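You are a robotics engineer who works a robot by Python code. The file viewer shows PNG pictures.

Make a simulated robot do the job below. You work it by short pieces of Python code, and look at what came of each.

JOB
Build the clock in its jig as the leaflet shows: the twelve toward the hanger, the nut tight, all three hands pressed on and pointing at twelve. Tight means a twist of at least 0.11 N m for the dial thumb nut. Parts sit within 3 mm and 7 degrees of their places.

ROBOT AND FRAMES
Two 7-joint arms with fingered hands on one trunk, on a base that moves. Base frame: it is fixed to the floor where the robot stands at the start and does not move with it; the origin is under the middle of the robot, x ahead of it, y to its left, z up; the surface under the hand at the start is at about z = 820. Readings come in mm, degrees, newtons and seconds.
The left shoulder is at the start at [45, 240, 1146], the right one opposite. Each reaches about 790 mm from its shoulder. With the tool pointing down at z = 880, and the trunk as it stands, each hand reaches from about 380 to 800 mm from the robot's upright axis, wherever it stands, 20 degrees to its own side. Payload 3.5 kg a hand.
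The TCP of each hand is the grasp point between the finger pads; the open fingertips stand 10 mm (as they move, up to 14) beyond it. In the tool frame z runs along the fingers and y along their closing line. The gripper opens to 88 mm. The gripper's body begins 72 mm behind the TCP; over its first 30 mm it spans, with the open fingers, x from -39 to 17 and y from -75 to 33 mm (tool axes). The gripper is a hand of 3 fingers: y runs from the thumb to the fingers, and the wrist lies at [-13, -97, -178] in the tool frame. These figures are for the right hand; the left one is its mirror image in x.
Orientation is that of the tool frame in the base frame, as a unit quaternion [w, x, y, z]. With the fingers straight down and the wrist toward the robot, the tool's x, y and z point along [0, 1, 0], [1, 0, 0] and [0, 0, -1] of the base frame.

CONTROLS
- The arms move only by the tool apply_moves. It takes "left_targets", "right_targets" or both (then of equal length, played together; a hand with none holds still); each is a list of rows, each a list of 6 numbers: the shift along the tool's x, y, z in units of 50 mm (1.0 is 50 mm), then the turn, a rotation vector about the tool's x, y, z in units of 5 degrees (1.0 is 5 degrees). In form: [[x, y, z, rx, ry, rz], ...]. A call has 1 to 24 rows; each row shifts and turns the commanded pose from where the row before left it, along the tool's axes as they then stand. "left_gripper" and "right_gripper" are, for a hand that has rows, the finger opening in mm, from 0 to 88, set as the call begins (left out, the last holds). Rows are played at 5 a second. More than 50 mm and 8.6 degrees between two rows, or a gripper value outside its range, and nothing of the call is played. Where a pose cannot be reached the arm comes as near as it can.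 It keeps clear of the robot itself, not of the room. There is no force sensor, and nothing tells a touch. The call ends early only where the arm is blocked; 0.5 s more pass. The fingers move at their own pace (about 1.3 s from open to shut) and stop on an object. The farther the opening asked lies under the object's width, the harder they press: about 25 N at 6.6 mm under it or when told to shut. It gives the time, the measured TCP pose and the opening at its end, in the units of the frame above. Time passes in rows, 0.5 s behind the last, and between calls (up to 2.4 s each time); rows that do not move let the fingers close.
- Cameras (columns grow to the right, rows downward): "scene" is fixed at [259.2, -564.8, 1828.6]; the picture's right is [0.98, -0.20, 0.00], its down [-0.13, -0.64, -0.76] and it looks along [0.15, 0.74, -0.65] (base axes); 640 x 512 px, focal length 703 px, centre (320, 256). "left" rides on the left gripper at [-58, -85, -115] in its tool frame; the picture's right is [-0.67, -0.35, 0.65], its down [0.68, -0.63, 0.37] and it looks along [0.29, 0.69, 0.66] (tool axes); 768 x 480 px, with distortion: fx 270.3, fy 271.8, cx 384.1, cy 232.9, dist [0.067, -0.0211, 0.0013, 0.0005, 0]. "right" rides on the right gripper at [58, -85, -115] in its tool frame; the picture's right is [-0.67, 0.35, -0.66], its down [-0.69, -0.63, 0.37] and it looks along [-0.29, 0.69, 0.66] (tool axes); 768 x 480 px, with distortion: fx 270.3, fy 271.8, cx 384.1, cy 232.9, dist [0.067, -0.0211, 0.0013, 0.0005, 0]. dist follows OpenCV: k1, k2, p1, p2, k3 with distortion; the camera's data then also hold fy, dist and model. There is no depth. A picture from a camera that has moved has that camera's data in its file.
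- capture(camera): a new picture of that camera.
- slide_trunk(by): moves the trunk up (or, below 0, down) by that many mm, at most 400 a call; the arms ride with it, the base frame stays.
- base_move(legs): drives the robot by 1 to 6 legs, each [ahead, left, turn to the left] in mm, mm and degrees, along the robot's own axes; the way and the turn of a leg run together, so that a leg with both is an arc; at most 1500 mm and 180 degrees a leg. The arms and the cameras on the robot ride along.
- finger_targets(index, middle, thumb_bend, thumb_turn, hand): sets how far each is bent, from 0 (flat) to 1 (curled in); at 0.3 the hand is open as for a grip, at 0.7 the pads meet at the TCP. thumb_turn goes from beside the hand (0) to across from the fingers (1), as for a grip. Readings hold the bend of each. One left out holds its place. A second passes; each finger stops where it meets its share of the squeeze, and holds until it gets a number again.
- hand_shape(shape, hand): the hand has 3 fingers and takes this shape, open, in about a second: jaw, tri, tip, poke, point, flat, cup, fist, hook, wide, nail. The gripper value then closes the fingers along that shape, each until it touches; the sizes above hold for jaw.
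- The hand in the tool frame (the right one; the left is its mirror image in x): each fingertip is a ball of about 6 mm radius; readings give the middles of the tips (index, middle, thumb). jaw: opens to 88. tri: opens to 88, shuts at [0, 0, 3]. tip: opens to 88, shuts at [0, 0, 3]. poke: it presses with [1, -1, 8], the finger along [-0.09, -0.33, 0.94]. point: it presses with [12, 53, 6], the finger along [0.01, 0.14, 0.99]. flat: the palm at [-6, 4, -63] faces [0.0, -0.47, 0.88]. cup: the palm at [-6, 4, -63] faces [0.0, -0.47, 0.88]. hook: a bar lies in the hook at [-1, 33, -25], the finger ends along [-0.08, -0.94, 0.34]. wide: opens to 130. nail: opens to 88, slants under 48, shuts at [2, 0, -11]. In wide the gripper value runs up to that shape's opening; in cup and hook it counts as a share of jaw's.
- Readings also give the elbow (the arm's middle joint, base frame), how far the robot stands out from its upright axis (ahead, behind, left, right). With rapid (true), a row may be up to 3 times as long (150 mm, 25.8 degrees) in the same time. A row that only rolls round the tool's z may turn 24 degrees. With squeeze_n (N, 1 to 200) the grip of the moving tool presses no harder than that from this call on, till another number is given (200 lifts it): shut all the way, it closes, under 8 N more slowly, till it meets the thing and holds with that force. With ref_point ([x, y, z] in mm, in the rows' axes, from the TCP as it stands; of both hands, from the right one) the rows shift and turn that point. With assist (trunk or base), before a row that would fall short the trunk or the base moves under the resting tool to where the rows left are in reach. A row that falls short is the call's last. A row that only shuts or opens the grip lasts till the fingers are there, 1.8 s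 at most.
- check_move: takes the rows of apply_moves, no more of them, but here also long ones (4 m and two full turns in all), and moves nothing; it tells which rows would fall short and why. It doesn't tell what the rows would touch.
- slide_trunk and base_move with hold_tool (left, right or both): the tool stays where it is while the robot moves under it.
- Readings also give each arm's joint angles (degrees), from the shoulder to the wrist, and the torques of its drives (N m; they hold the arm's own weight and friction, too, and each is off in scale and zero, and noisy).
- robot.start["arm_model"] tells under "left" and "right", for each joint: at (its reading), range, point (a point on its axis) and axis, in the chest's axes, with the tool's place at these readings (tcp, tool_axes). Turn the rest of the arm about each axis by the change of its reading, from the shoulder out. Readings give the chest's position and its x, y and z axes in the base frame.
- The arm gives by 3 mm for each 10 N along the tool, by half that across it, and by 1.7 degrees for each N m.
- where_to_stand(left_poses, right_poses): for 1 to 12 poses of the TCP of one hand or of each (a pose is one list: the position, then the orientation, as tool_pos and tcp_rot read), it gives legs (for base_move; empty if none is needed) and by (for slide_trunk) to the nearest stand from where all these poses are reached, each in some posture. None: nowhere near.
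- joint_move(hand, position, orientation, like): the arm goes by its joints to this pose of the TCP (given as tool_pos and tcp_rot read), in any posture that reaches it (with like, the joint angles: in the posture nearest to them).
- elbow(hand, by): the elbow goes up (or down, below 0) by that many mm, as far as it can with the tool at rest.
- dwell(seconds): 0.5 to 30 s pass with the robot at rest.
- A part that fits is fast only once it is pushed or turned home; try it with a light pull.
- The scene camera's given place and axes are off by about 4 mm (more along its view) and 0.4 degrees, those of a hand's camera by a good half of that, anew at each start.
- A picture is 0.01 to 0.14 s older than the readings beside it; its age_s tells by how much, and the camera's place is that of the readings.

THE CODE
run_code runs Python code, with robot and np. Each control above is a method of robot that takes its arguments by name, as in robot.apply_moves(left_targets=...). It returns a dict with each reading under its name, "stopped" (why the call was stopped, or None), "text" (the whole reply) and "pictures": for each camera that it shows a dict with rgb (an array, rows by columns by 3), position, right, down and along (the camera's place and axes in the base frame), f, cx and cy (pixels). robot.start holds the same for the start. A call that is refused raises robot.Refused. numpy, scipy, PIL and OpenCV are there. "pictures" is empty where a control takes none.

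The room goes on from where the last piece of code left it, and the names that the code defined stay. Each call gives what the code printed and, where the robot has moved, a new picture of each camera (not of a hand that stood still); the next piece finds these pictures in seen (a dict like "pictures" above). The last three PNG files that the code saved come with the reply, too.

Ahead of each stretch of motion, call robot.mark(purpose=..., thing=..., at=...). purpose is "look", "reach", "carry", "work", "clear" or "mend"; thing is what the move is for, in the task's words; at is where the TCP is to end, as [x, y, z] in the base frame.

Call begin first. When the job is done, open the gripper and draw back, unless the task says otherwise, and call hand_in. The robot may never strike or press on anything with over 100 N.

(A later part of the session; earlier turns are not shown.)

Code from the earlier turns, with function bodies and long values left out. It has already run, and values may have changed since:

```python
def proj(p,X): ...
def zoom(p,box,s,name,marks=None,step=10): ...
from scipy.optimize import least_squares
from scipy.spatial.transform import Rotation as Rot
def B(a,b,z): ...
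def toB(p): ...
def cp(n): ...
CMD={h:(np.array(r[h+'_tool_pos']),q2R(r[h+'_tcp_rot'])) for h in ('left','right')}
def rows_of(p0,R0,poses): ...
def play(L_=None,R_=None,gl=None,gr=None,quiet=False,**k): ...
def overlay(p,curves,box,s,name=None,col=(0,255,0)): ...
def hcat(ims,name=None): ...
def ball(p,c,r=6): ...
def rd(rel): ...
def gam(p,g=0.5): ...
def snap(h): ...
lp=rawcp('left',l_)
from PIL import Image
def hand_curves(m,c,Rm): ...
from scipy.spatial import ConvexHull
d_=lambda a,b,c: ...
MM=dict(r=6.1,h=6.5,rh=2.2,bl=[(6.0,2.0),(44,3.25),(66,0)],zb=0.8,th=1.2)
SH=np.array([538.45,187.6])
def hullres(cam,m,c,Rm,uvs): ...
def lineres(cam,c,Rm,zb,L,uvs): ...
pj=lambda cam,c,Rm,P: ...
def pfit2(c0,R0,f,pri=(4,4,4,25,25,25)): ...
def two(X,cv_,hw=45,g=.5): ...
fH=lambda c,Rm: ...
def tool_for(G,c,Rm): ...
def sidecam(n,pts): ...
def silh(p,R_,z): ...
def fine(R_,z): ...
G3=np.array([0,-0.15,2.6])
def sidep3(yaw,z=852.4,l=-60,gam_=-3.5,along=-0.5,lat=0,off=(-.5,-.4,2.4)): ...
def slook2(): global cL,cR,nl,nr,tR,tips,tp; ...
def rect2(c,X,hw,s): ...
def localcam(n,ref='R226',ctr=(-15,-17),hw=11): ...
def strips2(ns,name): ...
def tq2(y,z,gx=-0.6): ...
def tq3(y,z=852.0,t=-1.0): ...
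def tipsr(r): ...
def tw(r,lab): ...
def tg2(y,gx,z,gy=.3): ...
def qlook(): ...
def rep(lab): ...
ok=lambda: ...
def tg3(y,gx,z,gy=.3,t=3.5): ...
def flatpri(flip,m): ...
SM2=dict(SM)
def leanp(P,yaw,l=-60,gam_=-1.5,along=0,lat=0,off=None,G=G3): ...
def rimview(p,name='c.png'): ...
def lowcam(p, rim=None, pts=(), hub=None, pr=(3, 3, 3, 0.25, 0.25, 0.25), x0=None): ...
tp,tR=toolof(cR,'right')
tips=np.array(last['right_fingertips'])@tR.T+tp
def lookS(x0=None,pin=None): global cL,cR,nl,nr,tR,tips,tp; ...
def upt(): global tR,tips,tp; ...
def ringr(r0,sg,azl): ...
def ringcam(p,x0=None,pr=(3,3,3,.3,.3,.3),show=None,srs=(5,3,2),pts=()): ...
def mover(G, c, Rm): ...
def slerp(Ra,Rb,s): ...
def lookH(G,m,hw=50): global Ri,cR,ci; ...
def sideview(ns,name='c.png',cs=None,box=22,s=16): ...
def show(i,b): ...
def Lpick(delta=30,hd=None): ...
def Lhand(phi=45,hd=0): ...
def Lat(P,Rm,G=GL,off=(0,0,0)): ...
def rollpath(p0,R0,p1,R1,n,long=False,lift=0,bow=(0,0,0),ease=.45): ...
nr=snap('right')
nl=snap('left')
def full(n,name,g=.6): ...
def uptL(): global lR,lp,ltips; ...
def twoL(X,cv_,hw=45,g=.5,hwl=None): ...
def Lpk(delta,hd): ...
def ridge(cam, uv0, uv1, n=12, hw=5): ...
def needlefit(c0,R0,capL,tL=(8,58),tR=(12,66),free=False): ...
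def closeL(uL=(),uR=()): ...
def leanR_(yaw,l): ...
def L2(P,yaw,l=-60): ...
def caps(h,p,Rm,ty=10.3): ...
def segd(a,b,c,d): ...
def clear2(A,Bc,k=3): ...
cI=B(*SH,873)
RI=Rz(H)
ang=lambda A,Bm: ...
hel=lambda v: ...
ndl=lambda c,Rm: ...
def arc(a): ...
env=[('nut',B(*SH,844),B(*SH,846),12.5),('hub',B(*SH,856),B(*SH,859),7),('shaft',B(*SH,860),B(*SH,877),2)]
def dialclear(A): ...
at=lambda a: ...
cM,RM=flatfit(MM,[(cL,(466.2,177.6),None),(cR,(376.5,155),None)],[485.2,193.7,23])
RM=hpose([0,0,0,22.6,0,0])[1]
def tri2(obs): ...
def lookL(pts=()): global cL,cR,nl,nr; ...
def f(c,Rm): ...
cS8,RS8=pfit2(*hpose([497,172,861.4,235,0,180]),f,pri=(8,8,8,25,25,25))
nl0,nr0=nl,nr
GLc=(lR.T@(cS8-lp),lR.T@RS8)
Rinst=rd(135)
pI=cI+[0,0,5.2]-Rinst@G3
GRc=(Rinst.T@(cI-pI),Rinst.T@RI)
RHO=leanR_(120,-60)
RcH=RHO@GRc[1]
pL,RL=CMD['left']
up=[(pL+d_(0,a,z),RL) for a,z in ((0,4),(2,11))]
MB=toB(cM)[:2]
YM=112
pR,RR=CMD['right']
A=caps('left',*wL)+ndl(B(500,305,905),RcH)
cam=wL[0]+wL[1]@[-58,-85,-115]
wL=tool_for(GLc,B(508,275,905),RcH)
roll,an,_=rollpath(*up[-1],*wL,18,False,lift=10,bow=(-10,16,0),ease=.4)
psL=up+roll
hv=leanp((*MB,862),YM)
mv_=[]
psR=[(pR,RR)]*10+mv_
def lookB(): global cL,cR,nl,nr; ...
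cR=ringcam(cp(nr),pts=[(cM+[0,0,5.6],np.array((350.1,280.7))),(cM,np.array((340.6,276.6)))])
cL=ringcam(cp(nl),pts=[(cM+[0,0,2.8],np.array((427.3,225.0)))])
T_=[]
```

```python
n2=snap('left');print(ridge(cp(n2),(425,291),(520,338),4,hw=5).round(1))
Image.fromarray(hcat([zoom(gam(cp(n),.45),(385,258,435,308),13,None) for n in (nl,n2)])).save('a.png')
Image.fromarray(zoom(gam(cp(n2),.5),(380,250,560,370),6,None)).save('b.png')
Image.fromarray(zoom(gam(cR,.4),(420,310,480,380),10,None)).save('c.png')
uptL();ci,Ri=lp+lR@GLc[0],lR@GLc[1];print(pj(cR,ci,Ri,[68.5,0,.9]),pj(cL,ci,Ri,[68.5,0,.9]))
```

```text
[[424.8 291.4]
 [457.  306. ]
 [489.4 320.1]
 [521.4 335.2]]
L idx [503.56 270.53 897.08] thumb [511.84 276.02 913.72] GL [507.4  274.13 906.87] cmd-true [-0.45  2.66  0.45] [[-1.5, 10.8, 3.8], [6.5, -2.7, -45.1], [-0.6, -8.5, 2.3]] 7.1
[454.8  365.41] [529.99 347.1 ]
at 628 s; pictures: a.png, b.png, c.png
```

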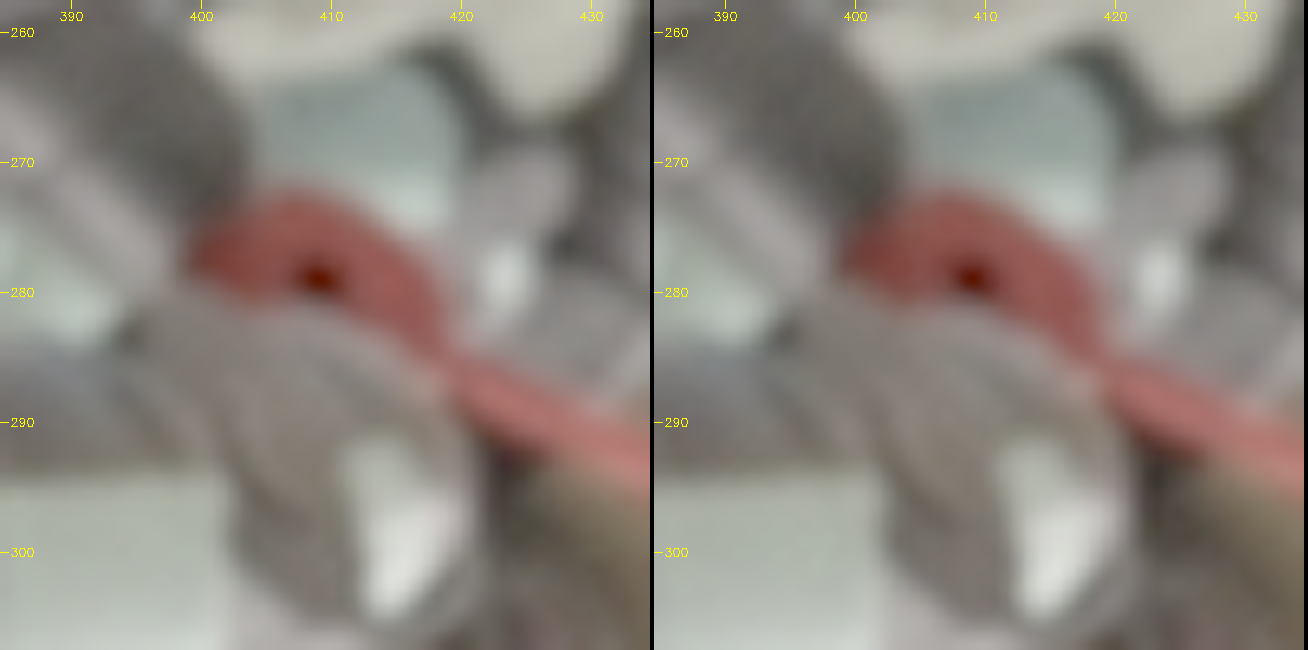

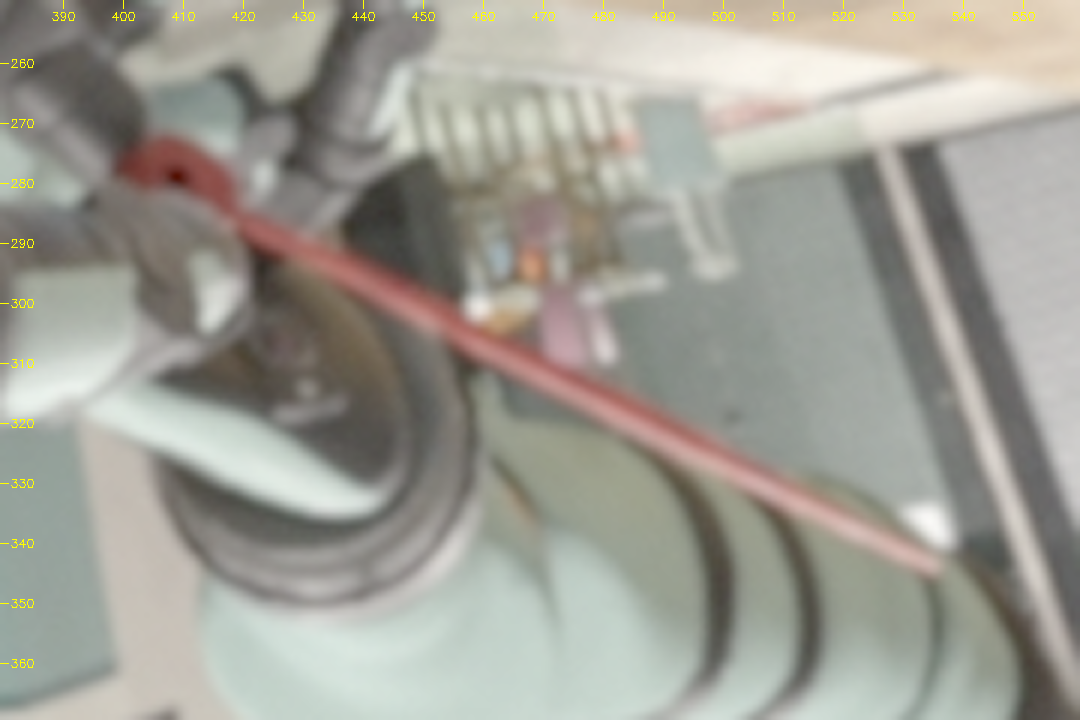

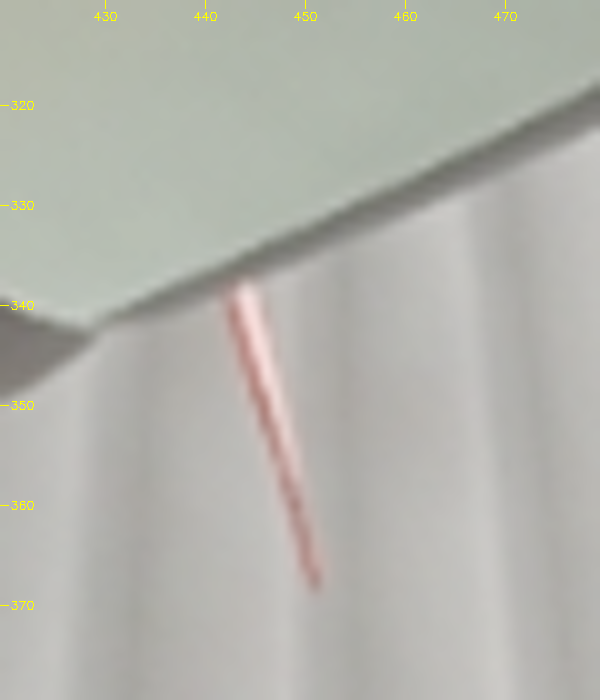

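```python
uL=ridge(cL,(425,288.5),(525,339),10,hw=5)
def f(c,Rm):
    return np.r_[(pj(cL,c,Rm,[0,0,0])-[409,278.8])/.3,lineres(cL,c,Rm,.9,62,uL)/.8,(pj(cL,c,Rm,[68.5,0,.9])-[537,345])/1.5,(pj(cR,c,Rm,[68.5,0,.9])-[451.3,369])/1.5,lineres(cR,c,Rm,.9,62,np.array([(443.5,339),(447.3,354)]))/1.,
      hullres(cL,SM2,c,Rm,[(398.2,277),(407,271.8),(413,273.7),(418.7,281)])/.7,(np.linalg.norm(np.cross(ltips[[0,2]]-c,Rm[:,2]),axis=1)-[10.1,10.7])/.7]
cS9,RS9=pfit2(ci,Ri,f,pri=(4,4,4,20,20,20))
for X in (*ltips[[0,2]],lp+lR@[-.6,11.3,3.3],lp+lR@[-.7,-8.2,2.3]):print((RS9.T@(X-cS9)).round(1))
print('foot in tool',(lR.T@(cS9-lp)).round(1),'was',GLc[0].round(1),'rot in cap axes',np.degrees(Rot.from_matrix(Ri.T@RS9).as_rotvec()).round(1))
Image.fromarray(overlay(gam(cL,.45),hand_curves(SM2,cS9,RS9)+[ball(cL,ltips[k],5.5) for k in (0,2)],(380,255,440,315),14)).save('a.png')
```

```text
foot [510.39 270.87 904.36] heading -32.7 blade rise 36.3 axis [-0.73 -0.38  0.57] 
  sd [0.2 0.8 0.2 3.8 0.7 3.1] res [-0.1  0.   2.4 -1.1 -1.8  0.3  0.2 -0.   0.1  0.5 -0.3 -0.6  0.1 -1.4 -0.2 -0.3  0.1  0.1 -0.   0.2 -0.1 -0.7 -0.2 -0.2]
[-8.8 -4.6  1. ]
[4.3 9.6 2.3]
[-9.8 -4.3  1.5]
[4.1 9.4 2.2]
foot in tool [-4.3  1.3  5. ] was [-2.2  1.7  3.7] rot in cap axes [-5.2  1.7 -0.4]
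at 628 s; pictures: a.png
```

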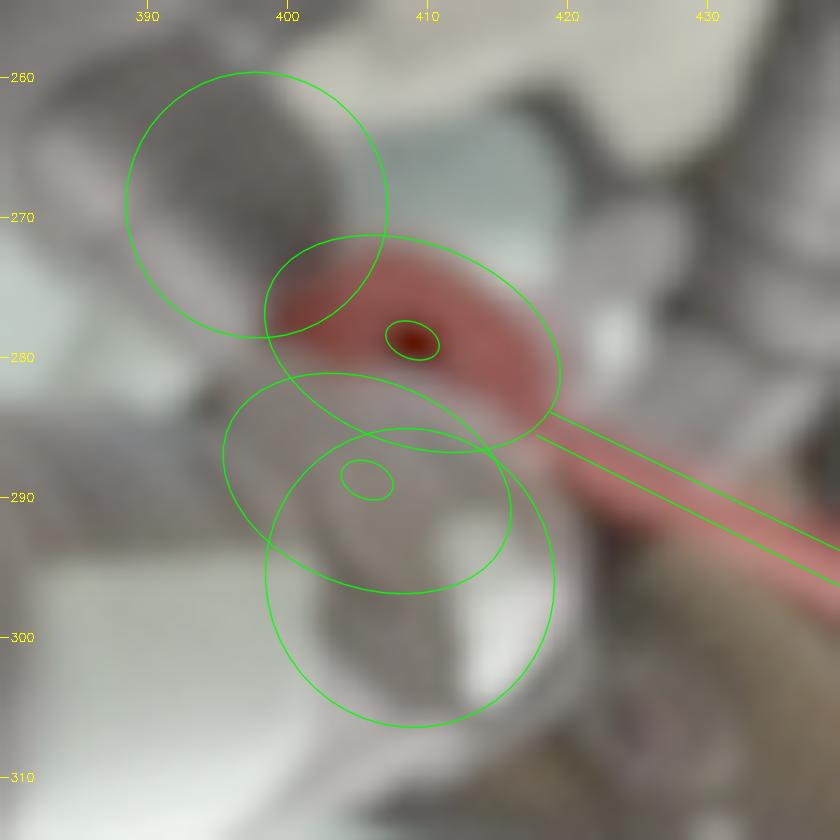

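```python
Rinst=rd(136);pI=cI+[0,0,5.6]-Rinst@G3;GRc=(Rinst.T@(cI-pI),Rinst.T@RI)
pT,RT=tool_for(GRc,cS9,RS9);pR,RR=CMD['right'];print('z',hel(RT[:,2]),'y',hel(RT[:,1]),ang(RR,RT))
offR=d_(-.3,-.6,1.2)
pre=pT-RT[:,2]*9;via=pT-RT[:,2]*34+d_(0,-22,-6)
from scipy.interpolate import CubicSpline
def spline(pts,n,ease=.5):
    P_=np.array(pts);s=np.r_[0,np.cumsum(np.linalg.norm(np.diff(P_,axis=0),axis=1))];cs_=CubicSpline(s/s[-1],P_,bc_type='natural')
    u=np.linspace(0,1,n+1)[1:];e=(1-ease)*u+ease*u*u*(3-2*u);return cs_(e),e
P_,e=spline([pR-offR,pR-offR+d_(-3,8,18),via,pT-RT[:,2]*20,pre],8)
psR=[(p_+offR,slerp(RR,RT,x)) for p_,x in zip(P_,e)]
AL=caps('left',lp,lR,9.7)+ndl(cS9,RS9)
for p_,R_ in psR+[(pT+offR,RT)]:
    Bq=caps('right',p_-offR,R_,18.3);print(toB(p_).round(),clear2(AL,Bq,2),'|',clear2([('cap',cS9+RS9[:,2]*3,cS9+RS9[:,2]*5,7)],Bq,1),'|',dialclear(Bq))
print('closed',clear2(AL,caps('right',pT,RT,10.3),4))
print(robot.check_move(right_targets=rows_of(pR,RR,psR+[(pT+offR,RT)]))['text'][:100])
```

```text
z (27, -34) y (118, -2) 8.188194671707095
[480. 197. 873.] it-it 56.5 it-i2 57.4 | cap-it 58.9 | tt 16.8
[478. 202. 885.] it-it 48.9 it-i2 51.7 | cap-it 50.4 | tt 29.2
[477. 209. 901.] it-it 41.6 it-i2 47.0 | cap-it 41.6 | it 44.5
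[477. 220. 915.] it-it 35.7 tt-it 43.2 | cap-it 33.8 | it 58.7
[479. 234. 924.] it-it 29.5 tt-it 33.3 | cap-it 26.4 | tt 68.1
[483. 251. 925.] it-it 22.4 tt-it 23.6 | cap-it 19.5 | tt 69.3
[490. 261. 921.] it-it 15.2 tt-it 15.6 | cap-tt 13.3 | tt 65.0
[497. 264. 915.] it-it 8.3 tt-it 9.6 | cap-tt 7.6 | tt 59.7
[504. 267. 910.] it-it 3.8 i2-it 4.8 | cap-tt 5.2 | tt 54.6
closed it-it -1.3 tt-it 1.2 needle-tt 1.4 i2-it 4.9
every row is in reach
right fingertips at the last pose, as now bent (base frame): [[354.0, 451.0, 9
at 628 s; pictures: scene
```

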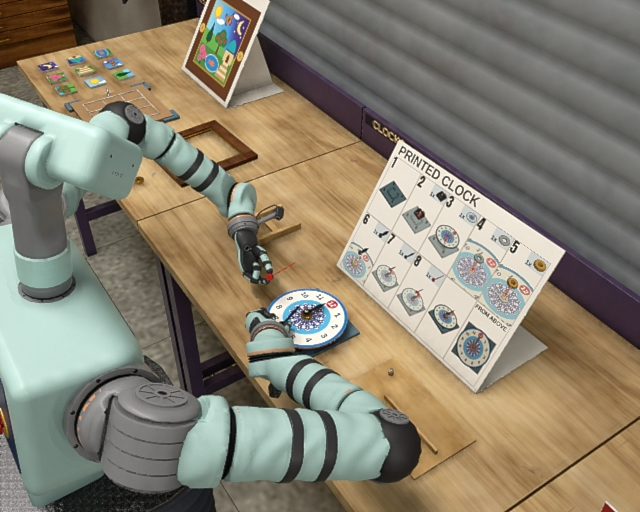

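```python
robot.mark(purpose='mend',thing='second hand (take it over from the left hand, right way up)',at=list(pT))
nlA=nl
play(R_=psR)
nr=snap('right');nl=snap('left');cL=ringcam(cp(nl));cR=ringcam(cp(nr));upt();uptL()
def both(X,cv_,hw=35):
    bl=lambda c:[ball(c,P_,5.5) for P_ in (tips[0],tips[2],ltips[0],ltips[2])]
    for c,nm in ((cR,'a.png'),(cL,'b.png')):
        uv=proj(c,X)[0].astype(int);Image.fromarray(overlay(gam(c,.45),cv_+bl(c),(uv[0]-hw,uv[1]-hw,uv[0]+hw,uv[1]+hw),int(460/hw))).save(nm)
GL9=(np.array([-4.3,1.3,5.0]),None)
both(cS9,hand_curves(SM2,cS9,RS9),hw=50)
Image.fromarray(hcat([zoom(gam(cp(n),.45),(385,258,435,308),11,None) for n in (nlA,nl)])).save('c.png')
```

```text
t 629.8 chest [23.6, 128.5, 1148.8]
right [360.6 431.7 914.1] B [496.98 263.45 914.1 ] err [-0.2  -0.61 -1.18] rot err [-0.03  0.02 -0.31] w 25.8 
   q [90.3, 28.8, -92.9, 107.2, 21.6, -32.7, 17.3] el [457.6, 15.9, 1127.9] tips [[-0.1, 18.3, 3.2], [-7.1, -4.1, -40.1], [-0.3, -18.2, 2.1]]
ringcam [ 0.08 -0.65  1.64  0.47  0.12  0.01] n 141 mad 0.71 sd [1.03 0.36 0.45]
ringcam [-0.61  0.85 -1.87  0.15 -0.11  0.01] n 174 mad 0.39 sd [0.28 0.58 0.17]
R290 L243 idx [492.27 281.98 910.67] thumb [508.68 249.4  912.42] G3 [500.43 265.44 911.41] cmd-true [-1.06 -0.65  2.4 ] [[-0.1, 18.3, 3.2], [-7.1, -4.1, -40.1], [-0.3, -18.2, 2.1]] 25.8
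L idx [503.41 270.76 897.26] thumb [511.68 276.24 913.9 ] GL [507.24 274.36 907.06] cmd-true [-0.3   2.44  0.26] [[-1.5, 10.8, 3.8], [6.5, -2.7, -45.1], [-0.6, -8.5, 2.3]] 7.1
at 630 s; pictures: scene, right, a.png, b.png, c.png
```

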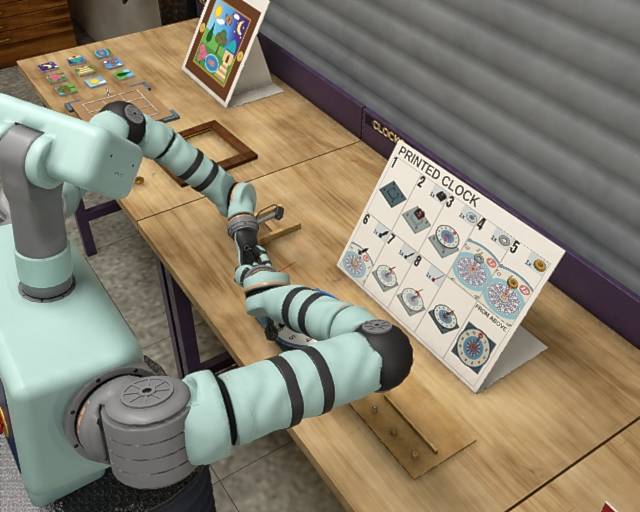

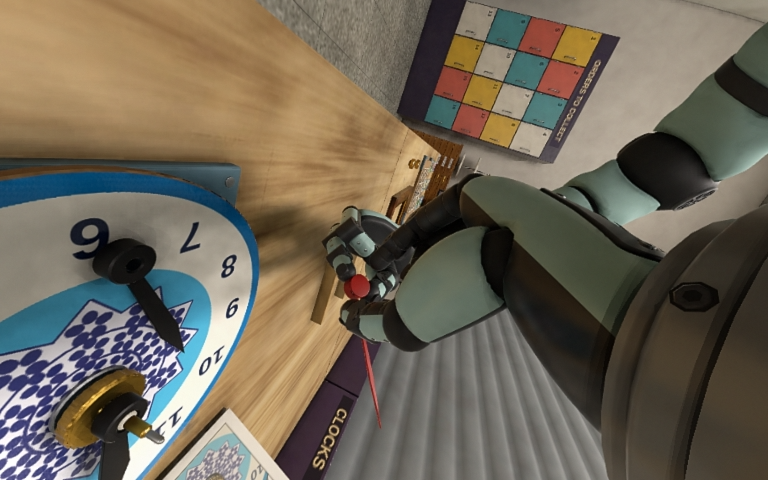

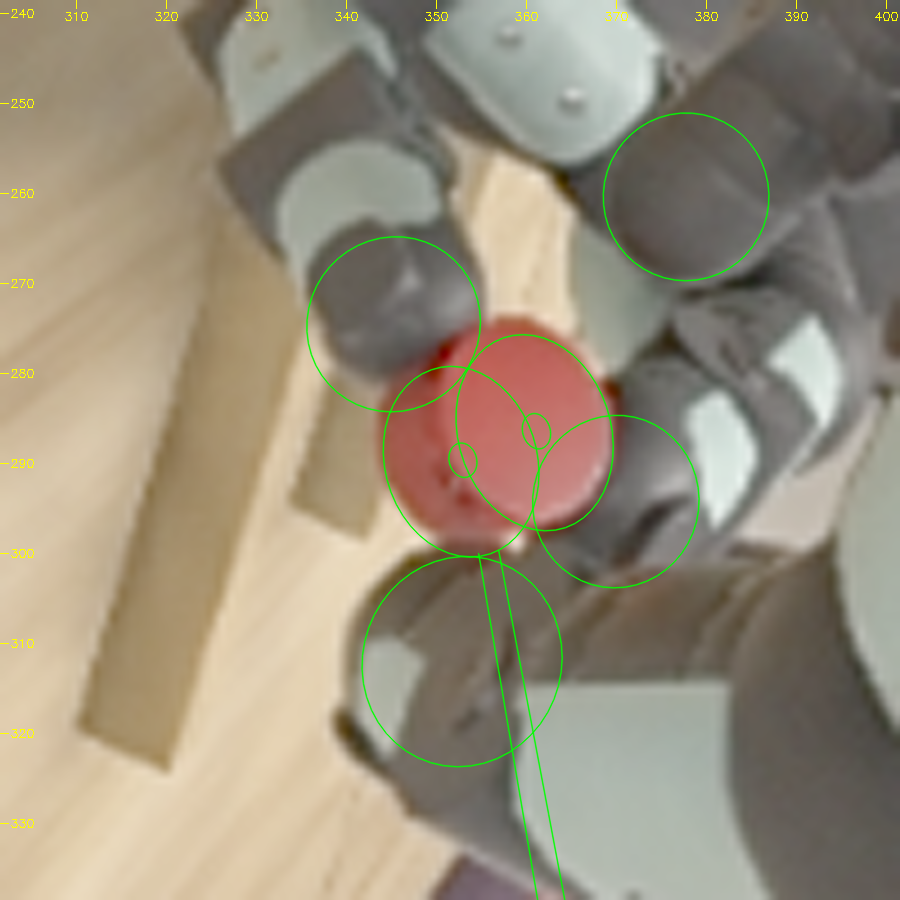

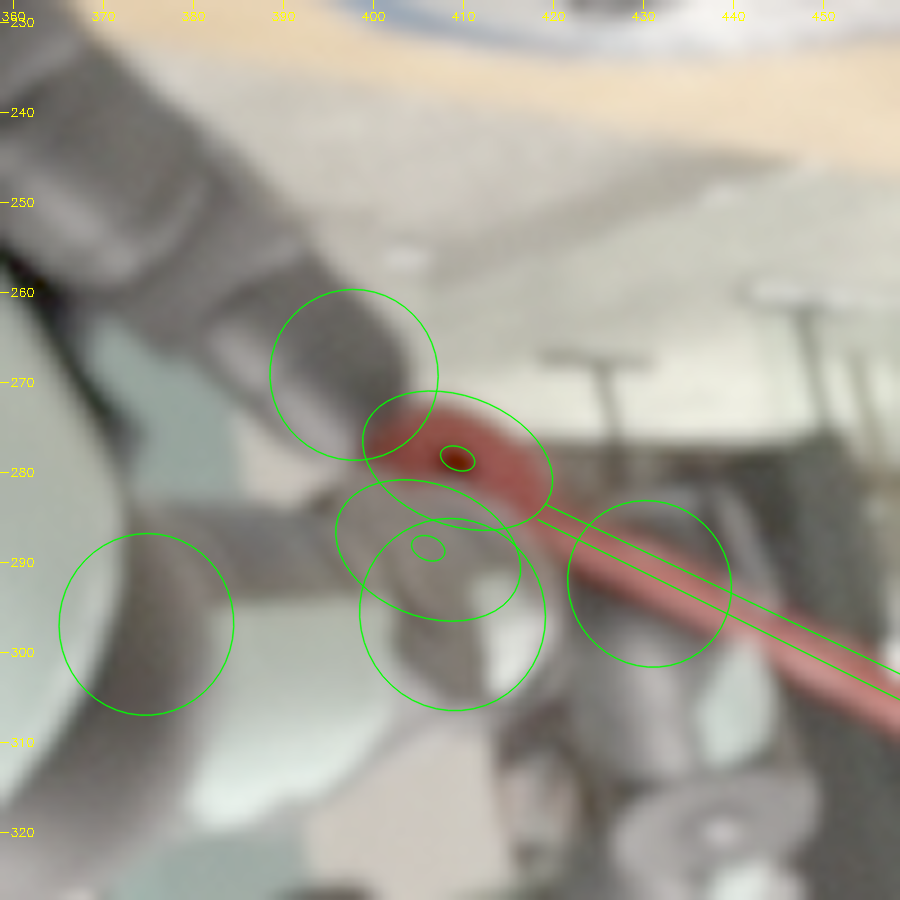

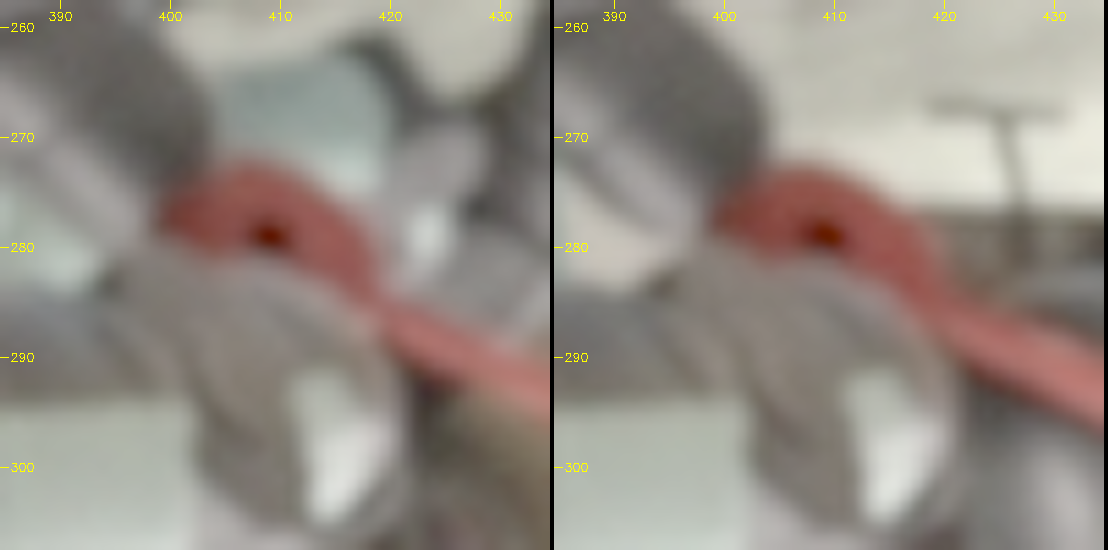

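```python
uL=ridge(cL,(425,288.5),(525,339),10,hw=5);uR=ridge(cR,(365.5,345),(379.5,420),8,hw=5)
def circres(cam,cc,ax,r,uvs):
    a=np.cross(ax,[0,0,1.]) if abs(ax[2])<.9 else np.cross(ax,[1.,0,0]);a/=np.linalg.norm(a);b=np.cross(ax,a);t=np.linspace(0,2*np.pi,120,endpoint=False)
    E=ConvexHull(proj(cam,cc+r*(np.outer(np.cos(t),a)+np.outer(np.sin(t),b)))).equations
    return np.array([(E[:,:2]@np.array(u)+E[:,2]).max() for u in uvs])
def res(x):
    c,Rm=cS9+x[:3],Rot.from_rotvec(np.radians(x[3:6])).as_matrix()@RS9;q=dict(cL);q['position']=cL['position']+x[6:9];m=dict(SM2);m['r']=6.1+x[9]
    return np.r_[(pj(q,c,Rm,[0,0,0])-[409,278.8])/.3,lineres(q,c,Rm,.9,62,uL)/.8,(pj(q,c,Rm,[68.5,0,.9])-[537,345])/1.5,(pj(cR,c,Rm,[68.5,0,.9])-[381,428.5])/1.5,lineres(cR,c,Rm,.9,62,uR)/.8,
      hullres(cR,m,c,Rm,[(343.4,287),(346,295),(351,298.3),(358,273.7),(365,276.5),(369.9,285),(367,295),(361,297.7)])/.5,circres(cR,c+Rm[:,2]*7.9,Rm[:,2],m['r'],[(350.5,283),(353,292),(358,296.3)])/.6,
      (proj(q,tips[2])[0]-[432,292])/1.,(proj(cR,lp+x[6:9]+lR@[-.6,11.3,3.3])[0]-[345,272])/1.2,x[6:9]/1.5,x[3:6]/15,x[9]/.2]
s=least_squares(res,np.zeros(10),loss='soft_l1',jac='3-point');print(s.x.round(2),np.sqrt(np.diag(np.linalg.inv(s.jac.T@s.jac))).round(2),s.fun.round(1))
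cSa,RSa=cS9+s.x[:3],Rot.from_rotvec(np.radians(s.x[3:6])).as_matrix()@RS9;dL=s.x[6:9]
cL['position']=cL['position']+dL;uptL()
print('grip point in right tool',(tR.T@(cSa+RSa[:,2]*5.6-tp)).round(2),'axis',(tR.T@RSa[:,2]).round(3),'needle',(tR.T@RSa[:,0]).round(3))
print('left tips in cap',((ltips[[0,2]]-cSa)@RSa).round(1))
both(cSa,hand_curves(SM2,cSa,RSa),hw=42)
```

```text
[-0.89 -1.49 -0.18  1.3  -0.44  1.64 -0.43 -0.86 -0.4   0.4 ] [0.4  2.1  0.29 2.71 0.54 1.68 0.32 1.29 0.37 0.16] [-0.2  1.   1.2  1.5  1.9 -0.1 -0.3 -0.7 -0.5 -0.5  0.8  0.9 -0.3 -1.  -1.1  0.2  1.4  1.4  1.3  1.3  0.8  0.1 -0.4 -0.9  0.  -0.1 -1.4  0.2  0.1  1.2  0.9
  0.1  0.2  0.3  0.2 -0.8  0.8  0.1 -0.4 -0.3 -0.6 -0.3  0.1 -0.   0.1  2. ]
L idx [502.69 270.12 896.86] thumb [510.96 275.61 913.5 ] GL [506.52 273.72 906.65] cmd-true [0.42 3.08 0.67] [[-1.5, 10.8, 3.8], [6.5, -2.7, -45.1], [-0.6, -8.5, 2.3]] 7.1
grip point in right tool [ 0.64 -0.28  9.04] axis [ 0.02 -0.03 -1.  ] needle [-0.7  -0.71  0.  ]
left tips in cap [[-8.8 -4.   0.5]
 [ 4.4 10.1  1.3]]
at 630 s; pictures: a.png, b.png
```

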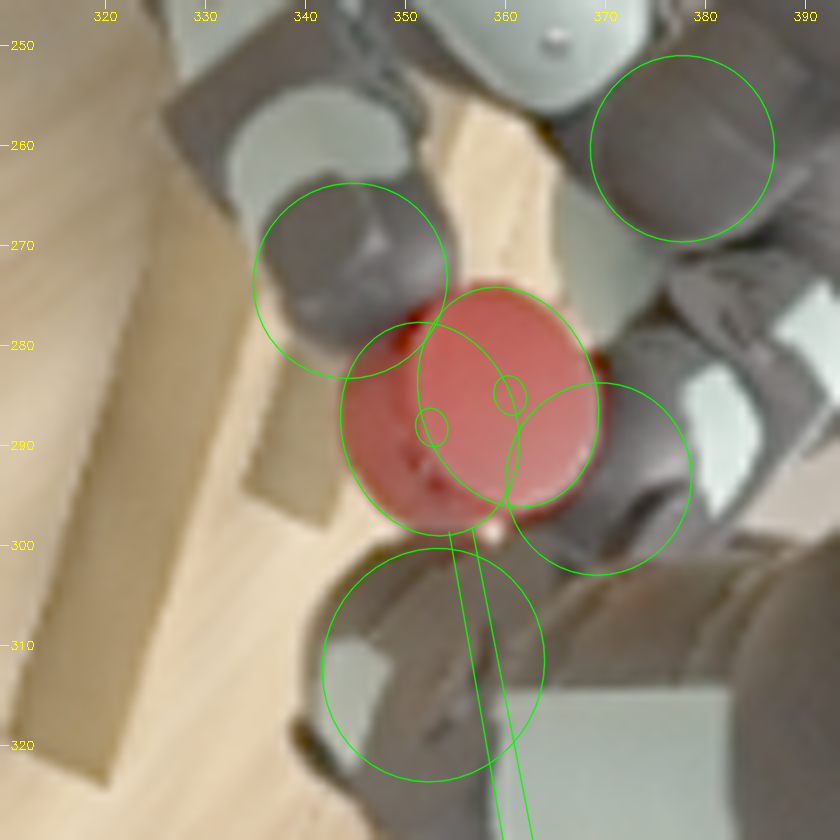

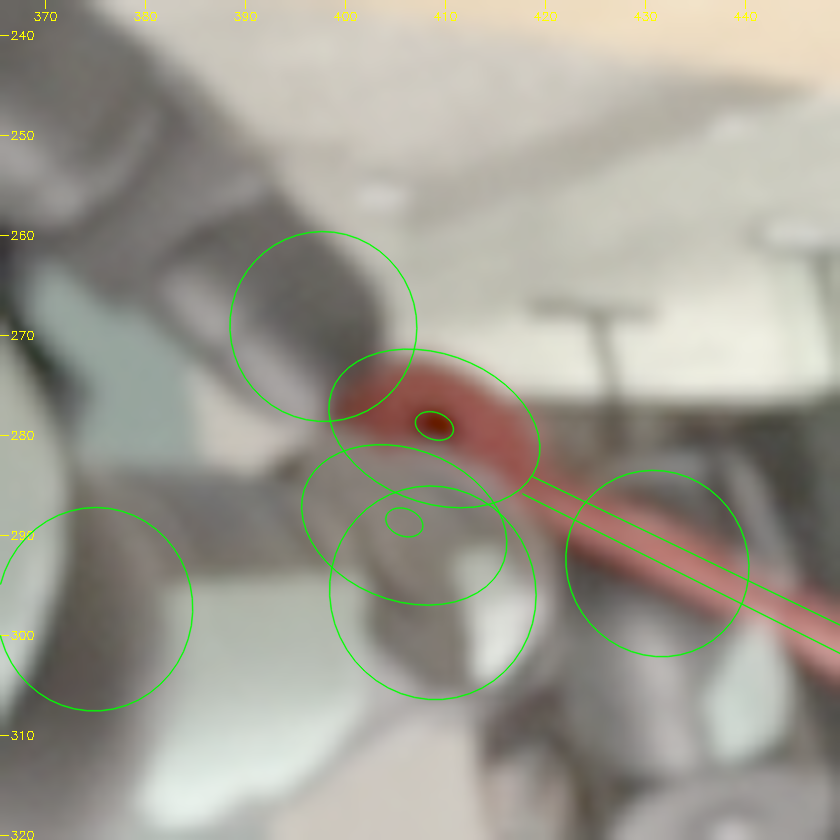

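```python
pR,RR=CMD['right'];d=RR@[.4,.4,5.8]
play(R_=[(pR+d*s,RR) for s in (.3,.7,1)])
nr=snap('right');nl=snap('left');xL=cL['x'].copy();cL=ringcam(cp(nl));cL['position']=cL['position']+dL;cR=ringcam(cp(nr),x0=cR['x']);upt();uptL()
print('grip point in right tool',(tR.T@(cSa+RSa[:,2]*5.6-tp)).round(2))
both(cSa,hand_curves(SM2,cSa,RSa),hw=42)
```

```text
t 630.6 chest [23.6, 128.5, 1148.8]
right [363.2 435.5 910.3] B [500.83 265.98 910.3 ] err [-0.27 -0.51 -1.36] rot err [-0.08  0.22 -0.13] w 25.8 
   q [90.0, 28.2, -93.0, 105.8, 21.2, -31.7, 16.9] el [453.4, 20.7, 1125.8] tips [[-0.1, 18.3, 3.2], [-7.1, -4.1, -40.1], [-0.3, -18.2, 2.1]]
ringcam [0.05 0.11 1.02 0.52 0.02 0.  ] n 141 mad 0.65 sd [1.03 0.36 0.44]
ringcam [-0.34  0.74 -2.04  0.03 -0.29  0.03] n 172 mad 0.35 sd [0.27 0.58 0.23]
R291 L244 idx [495.8  285.4  906.36] thumb [512.23 252.84 908.19] G3 [503.97 268.87 907.14] cmd-true [-0.73 -1.67  3.05] [[-0.1, 18.3, 3.2], [-7.1, -4.1, -40.1], [-0.3, -18.2, 2.1]] 25.8
L idx [502.69 270.21 896.82] thumb [510.97 275.7  913.46] GL [506.53 273.81 906.62] cmd-true [0.41 2.99 0.7 ] [[-1.5, 10.8, 3.8], [6.5, -2.7, -45.1], [-0.6, -8.5, 2.3]] 7.1
grip point in right tool [-0.15 -1.76  2.74]
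at 631 s; pictures: scene, right, a.png, b.png
```

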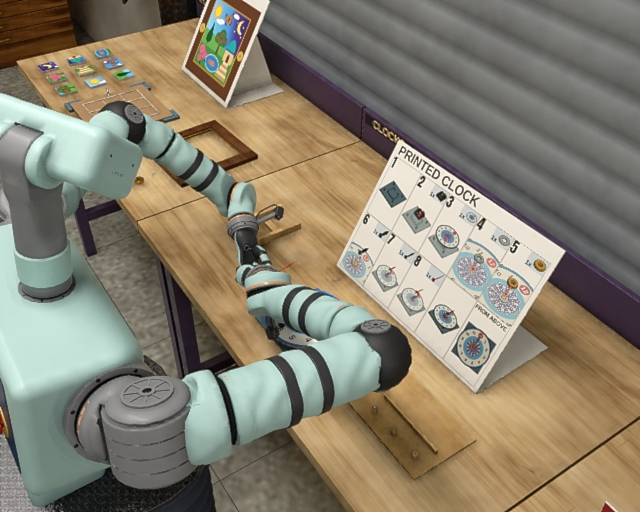

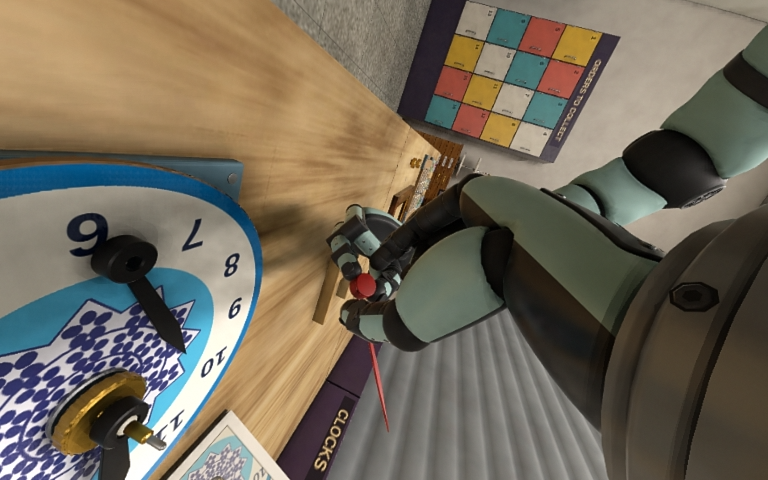

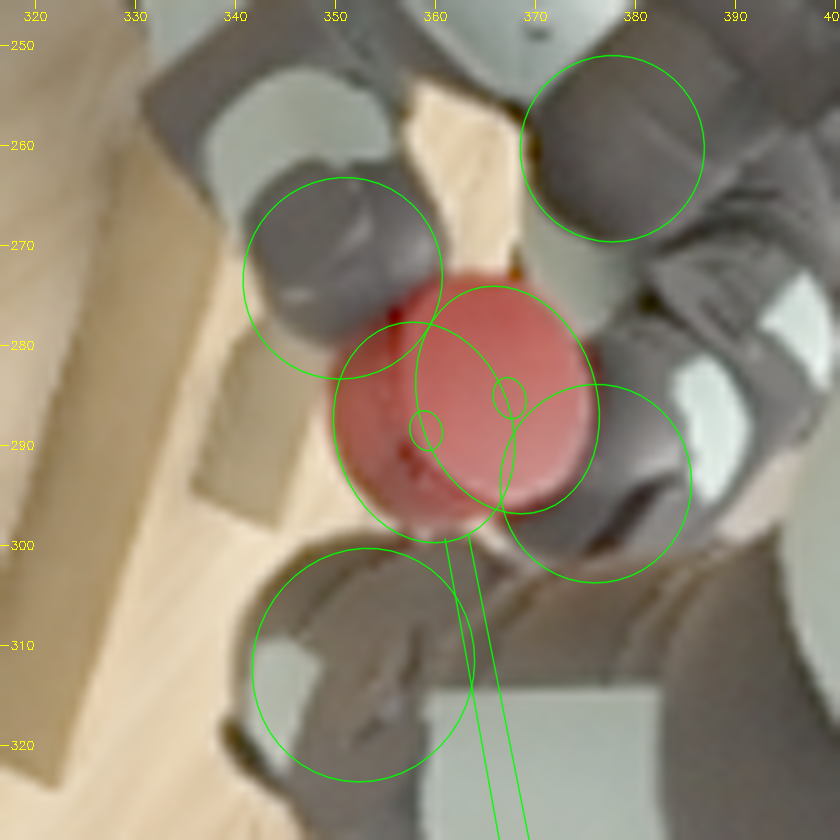

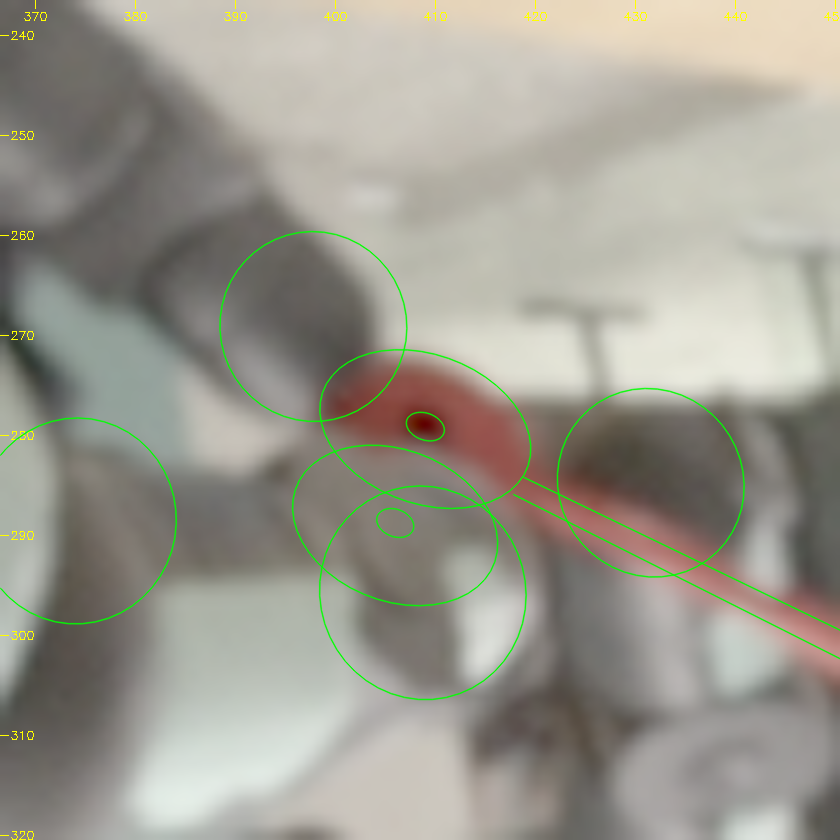

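```python
pR,RR=CMD['right'];p1=pR+RR@[.5,0,.1]
play(R_=[(p1,RR)]*7,gr=0,squeeze_n=4)
def lookHO():
    global nr,nl,cL,cR
    nr=snap('right');nl=snap('left');cL=ringcam(cp(nl));cL['position']=cL['position']+dL;cR=ringcam(cp(nr),x0=cR['x']);upt();uptL()
lookHO()
print('grip point in right tool',(tR.T@(cSa+RSa[:,2]*5.6-tp)).round(2))
both(cSa,hand_curves(SM2,cSa,RSa),hw=42)
```

```text
t 633.3 chest [23.5, 128.5, 1148.8]
right [361.4 434.9 911.3] B [498.93 266.11 911.3 ] err [-1.95 -0.95  0.11] rot err [-0.08  0.22 -0.13] w 0.1 
   q [89.9, 28.2, -92.9, 106.1, 21.1, -32.0, 17.0] el [455.4, 19.6, 1124.6] tips [[0.7, 3.7, 3.6], [-8.6, -3.2, -43.9], [-0.5, -4.9, 2.0]]
ringcam [0.09 0.2  1.11 0.51 0.06 0.  ] n 133 mad 0.62 sd [1.03 0.36 0.44]
ringcam [-0.09  0.88 -1.75  0.09 -0.11  0.02] n 171 mad 0.40 sd [0.27 0.57 0.22]
R292 L245 idx [501.04 271.92 906.48] thumb [504.49 264.08 908.6 ] G3 [502.46 268.35 907.73] cmd-true [ 0.62 -1.26  2.  ] [[0.7, 3.7, 3.6], [-8.6, -3.2, -43.9], [-0.5, -4.9, 2.0]] 0.1
L idx [505.33 271.21 899.19] thumb [510.31 276.39 910.49] GL [506.88 273.43 906.48] cmd-true [0.06 3.36 0.84] [[-2.2, 7.3, 3.0], [6.5, -2.7, -45.1], [-0.8, -5.8, 0.6]] 5.5
grip point in right tool [-0.56 -2.    4.38]
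at 633 s; pictures: scene, right, a.png, b.png
```

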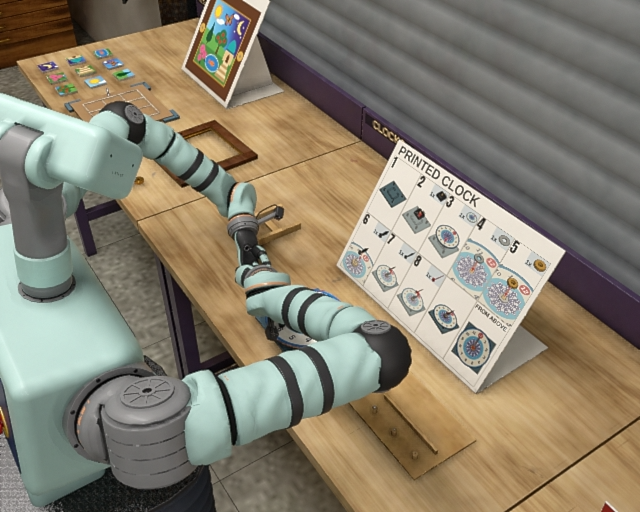

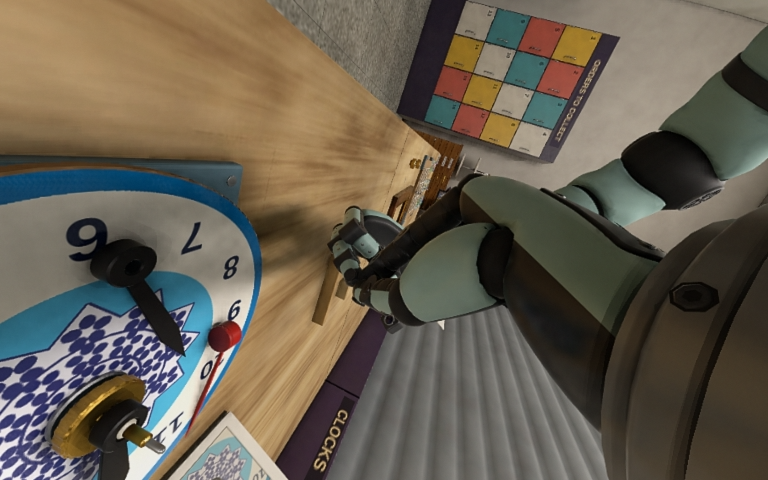

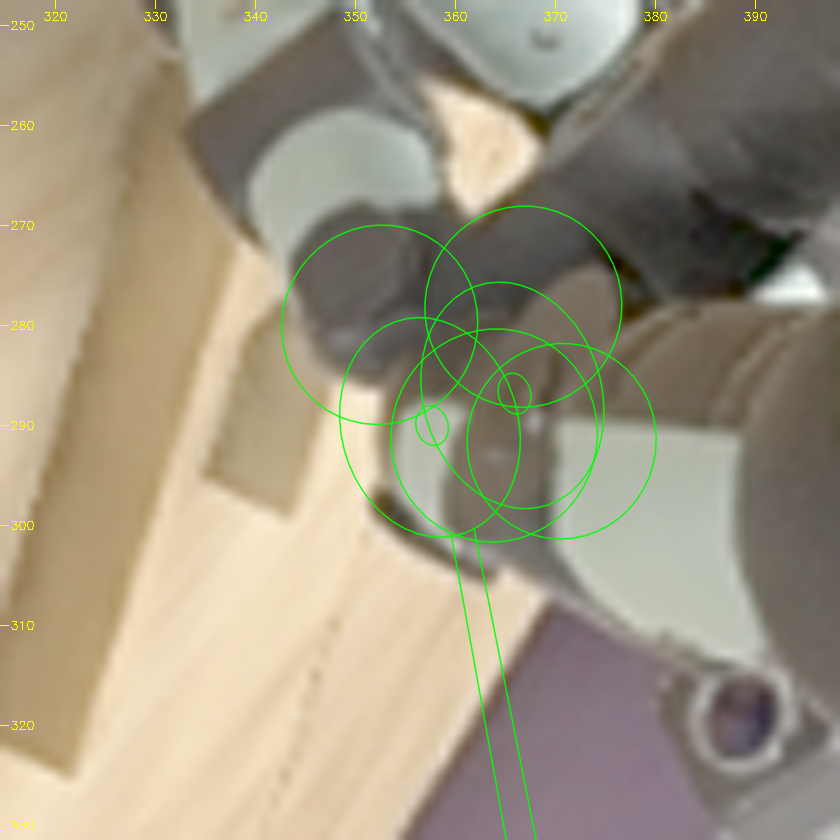

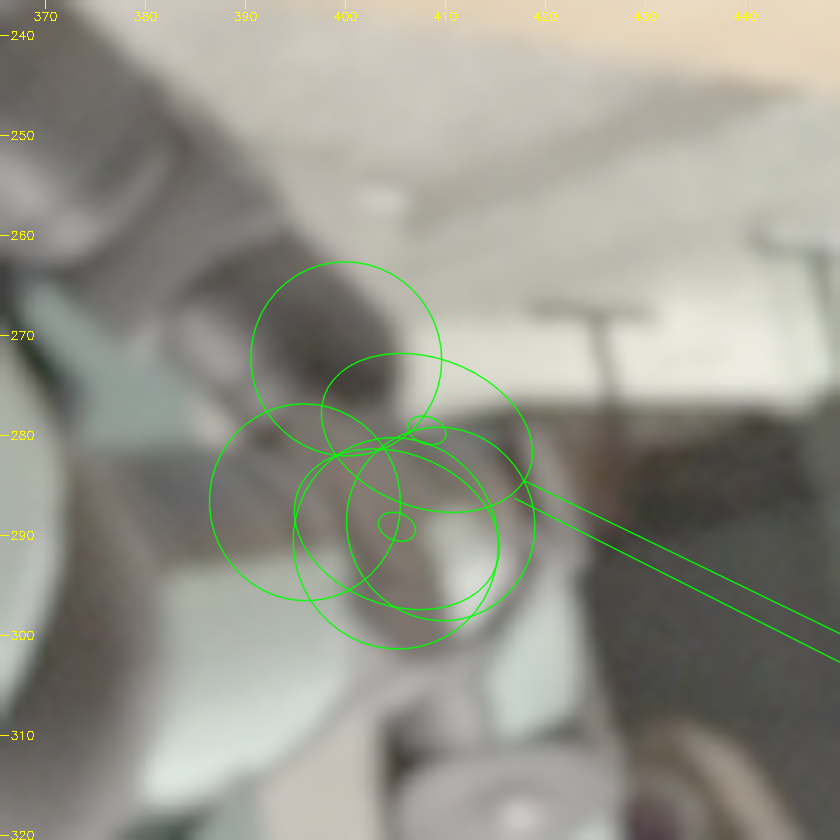

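```python
nr=snap('right');nl=snap('left');cL=ringcam(cp(nl));cR=ringcam(cp(nr),x0=cR['x'])
Image.fromarray(zoom(gam(cR,.5),(170,310,260,440),8,None)).save('a.png')
Image.fromarray(zoom(gam(cL,.7),(400,110,630,250),5,None)).save('b.png')
Image.fromarray(zoom(gam(cR,.5),(0,200,280,480),3,None)).save('c.png')
```

```text
ringcam [0.09 0.21 1.11 0.51 0.06 0.  ] n 134 mad 0.63 sd [1.03 0.36 0.43]
ringcam [-0.08  0.97 -1.81  0.08 -0.13  0.02] n 172 mad 0.35 sd [0.27 0.57 0.18]
at 633 s; pictures: a.png, b.png, c.png
```

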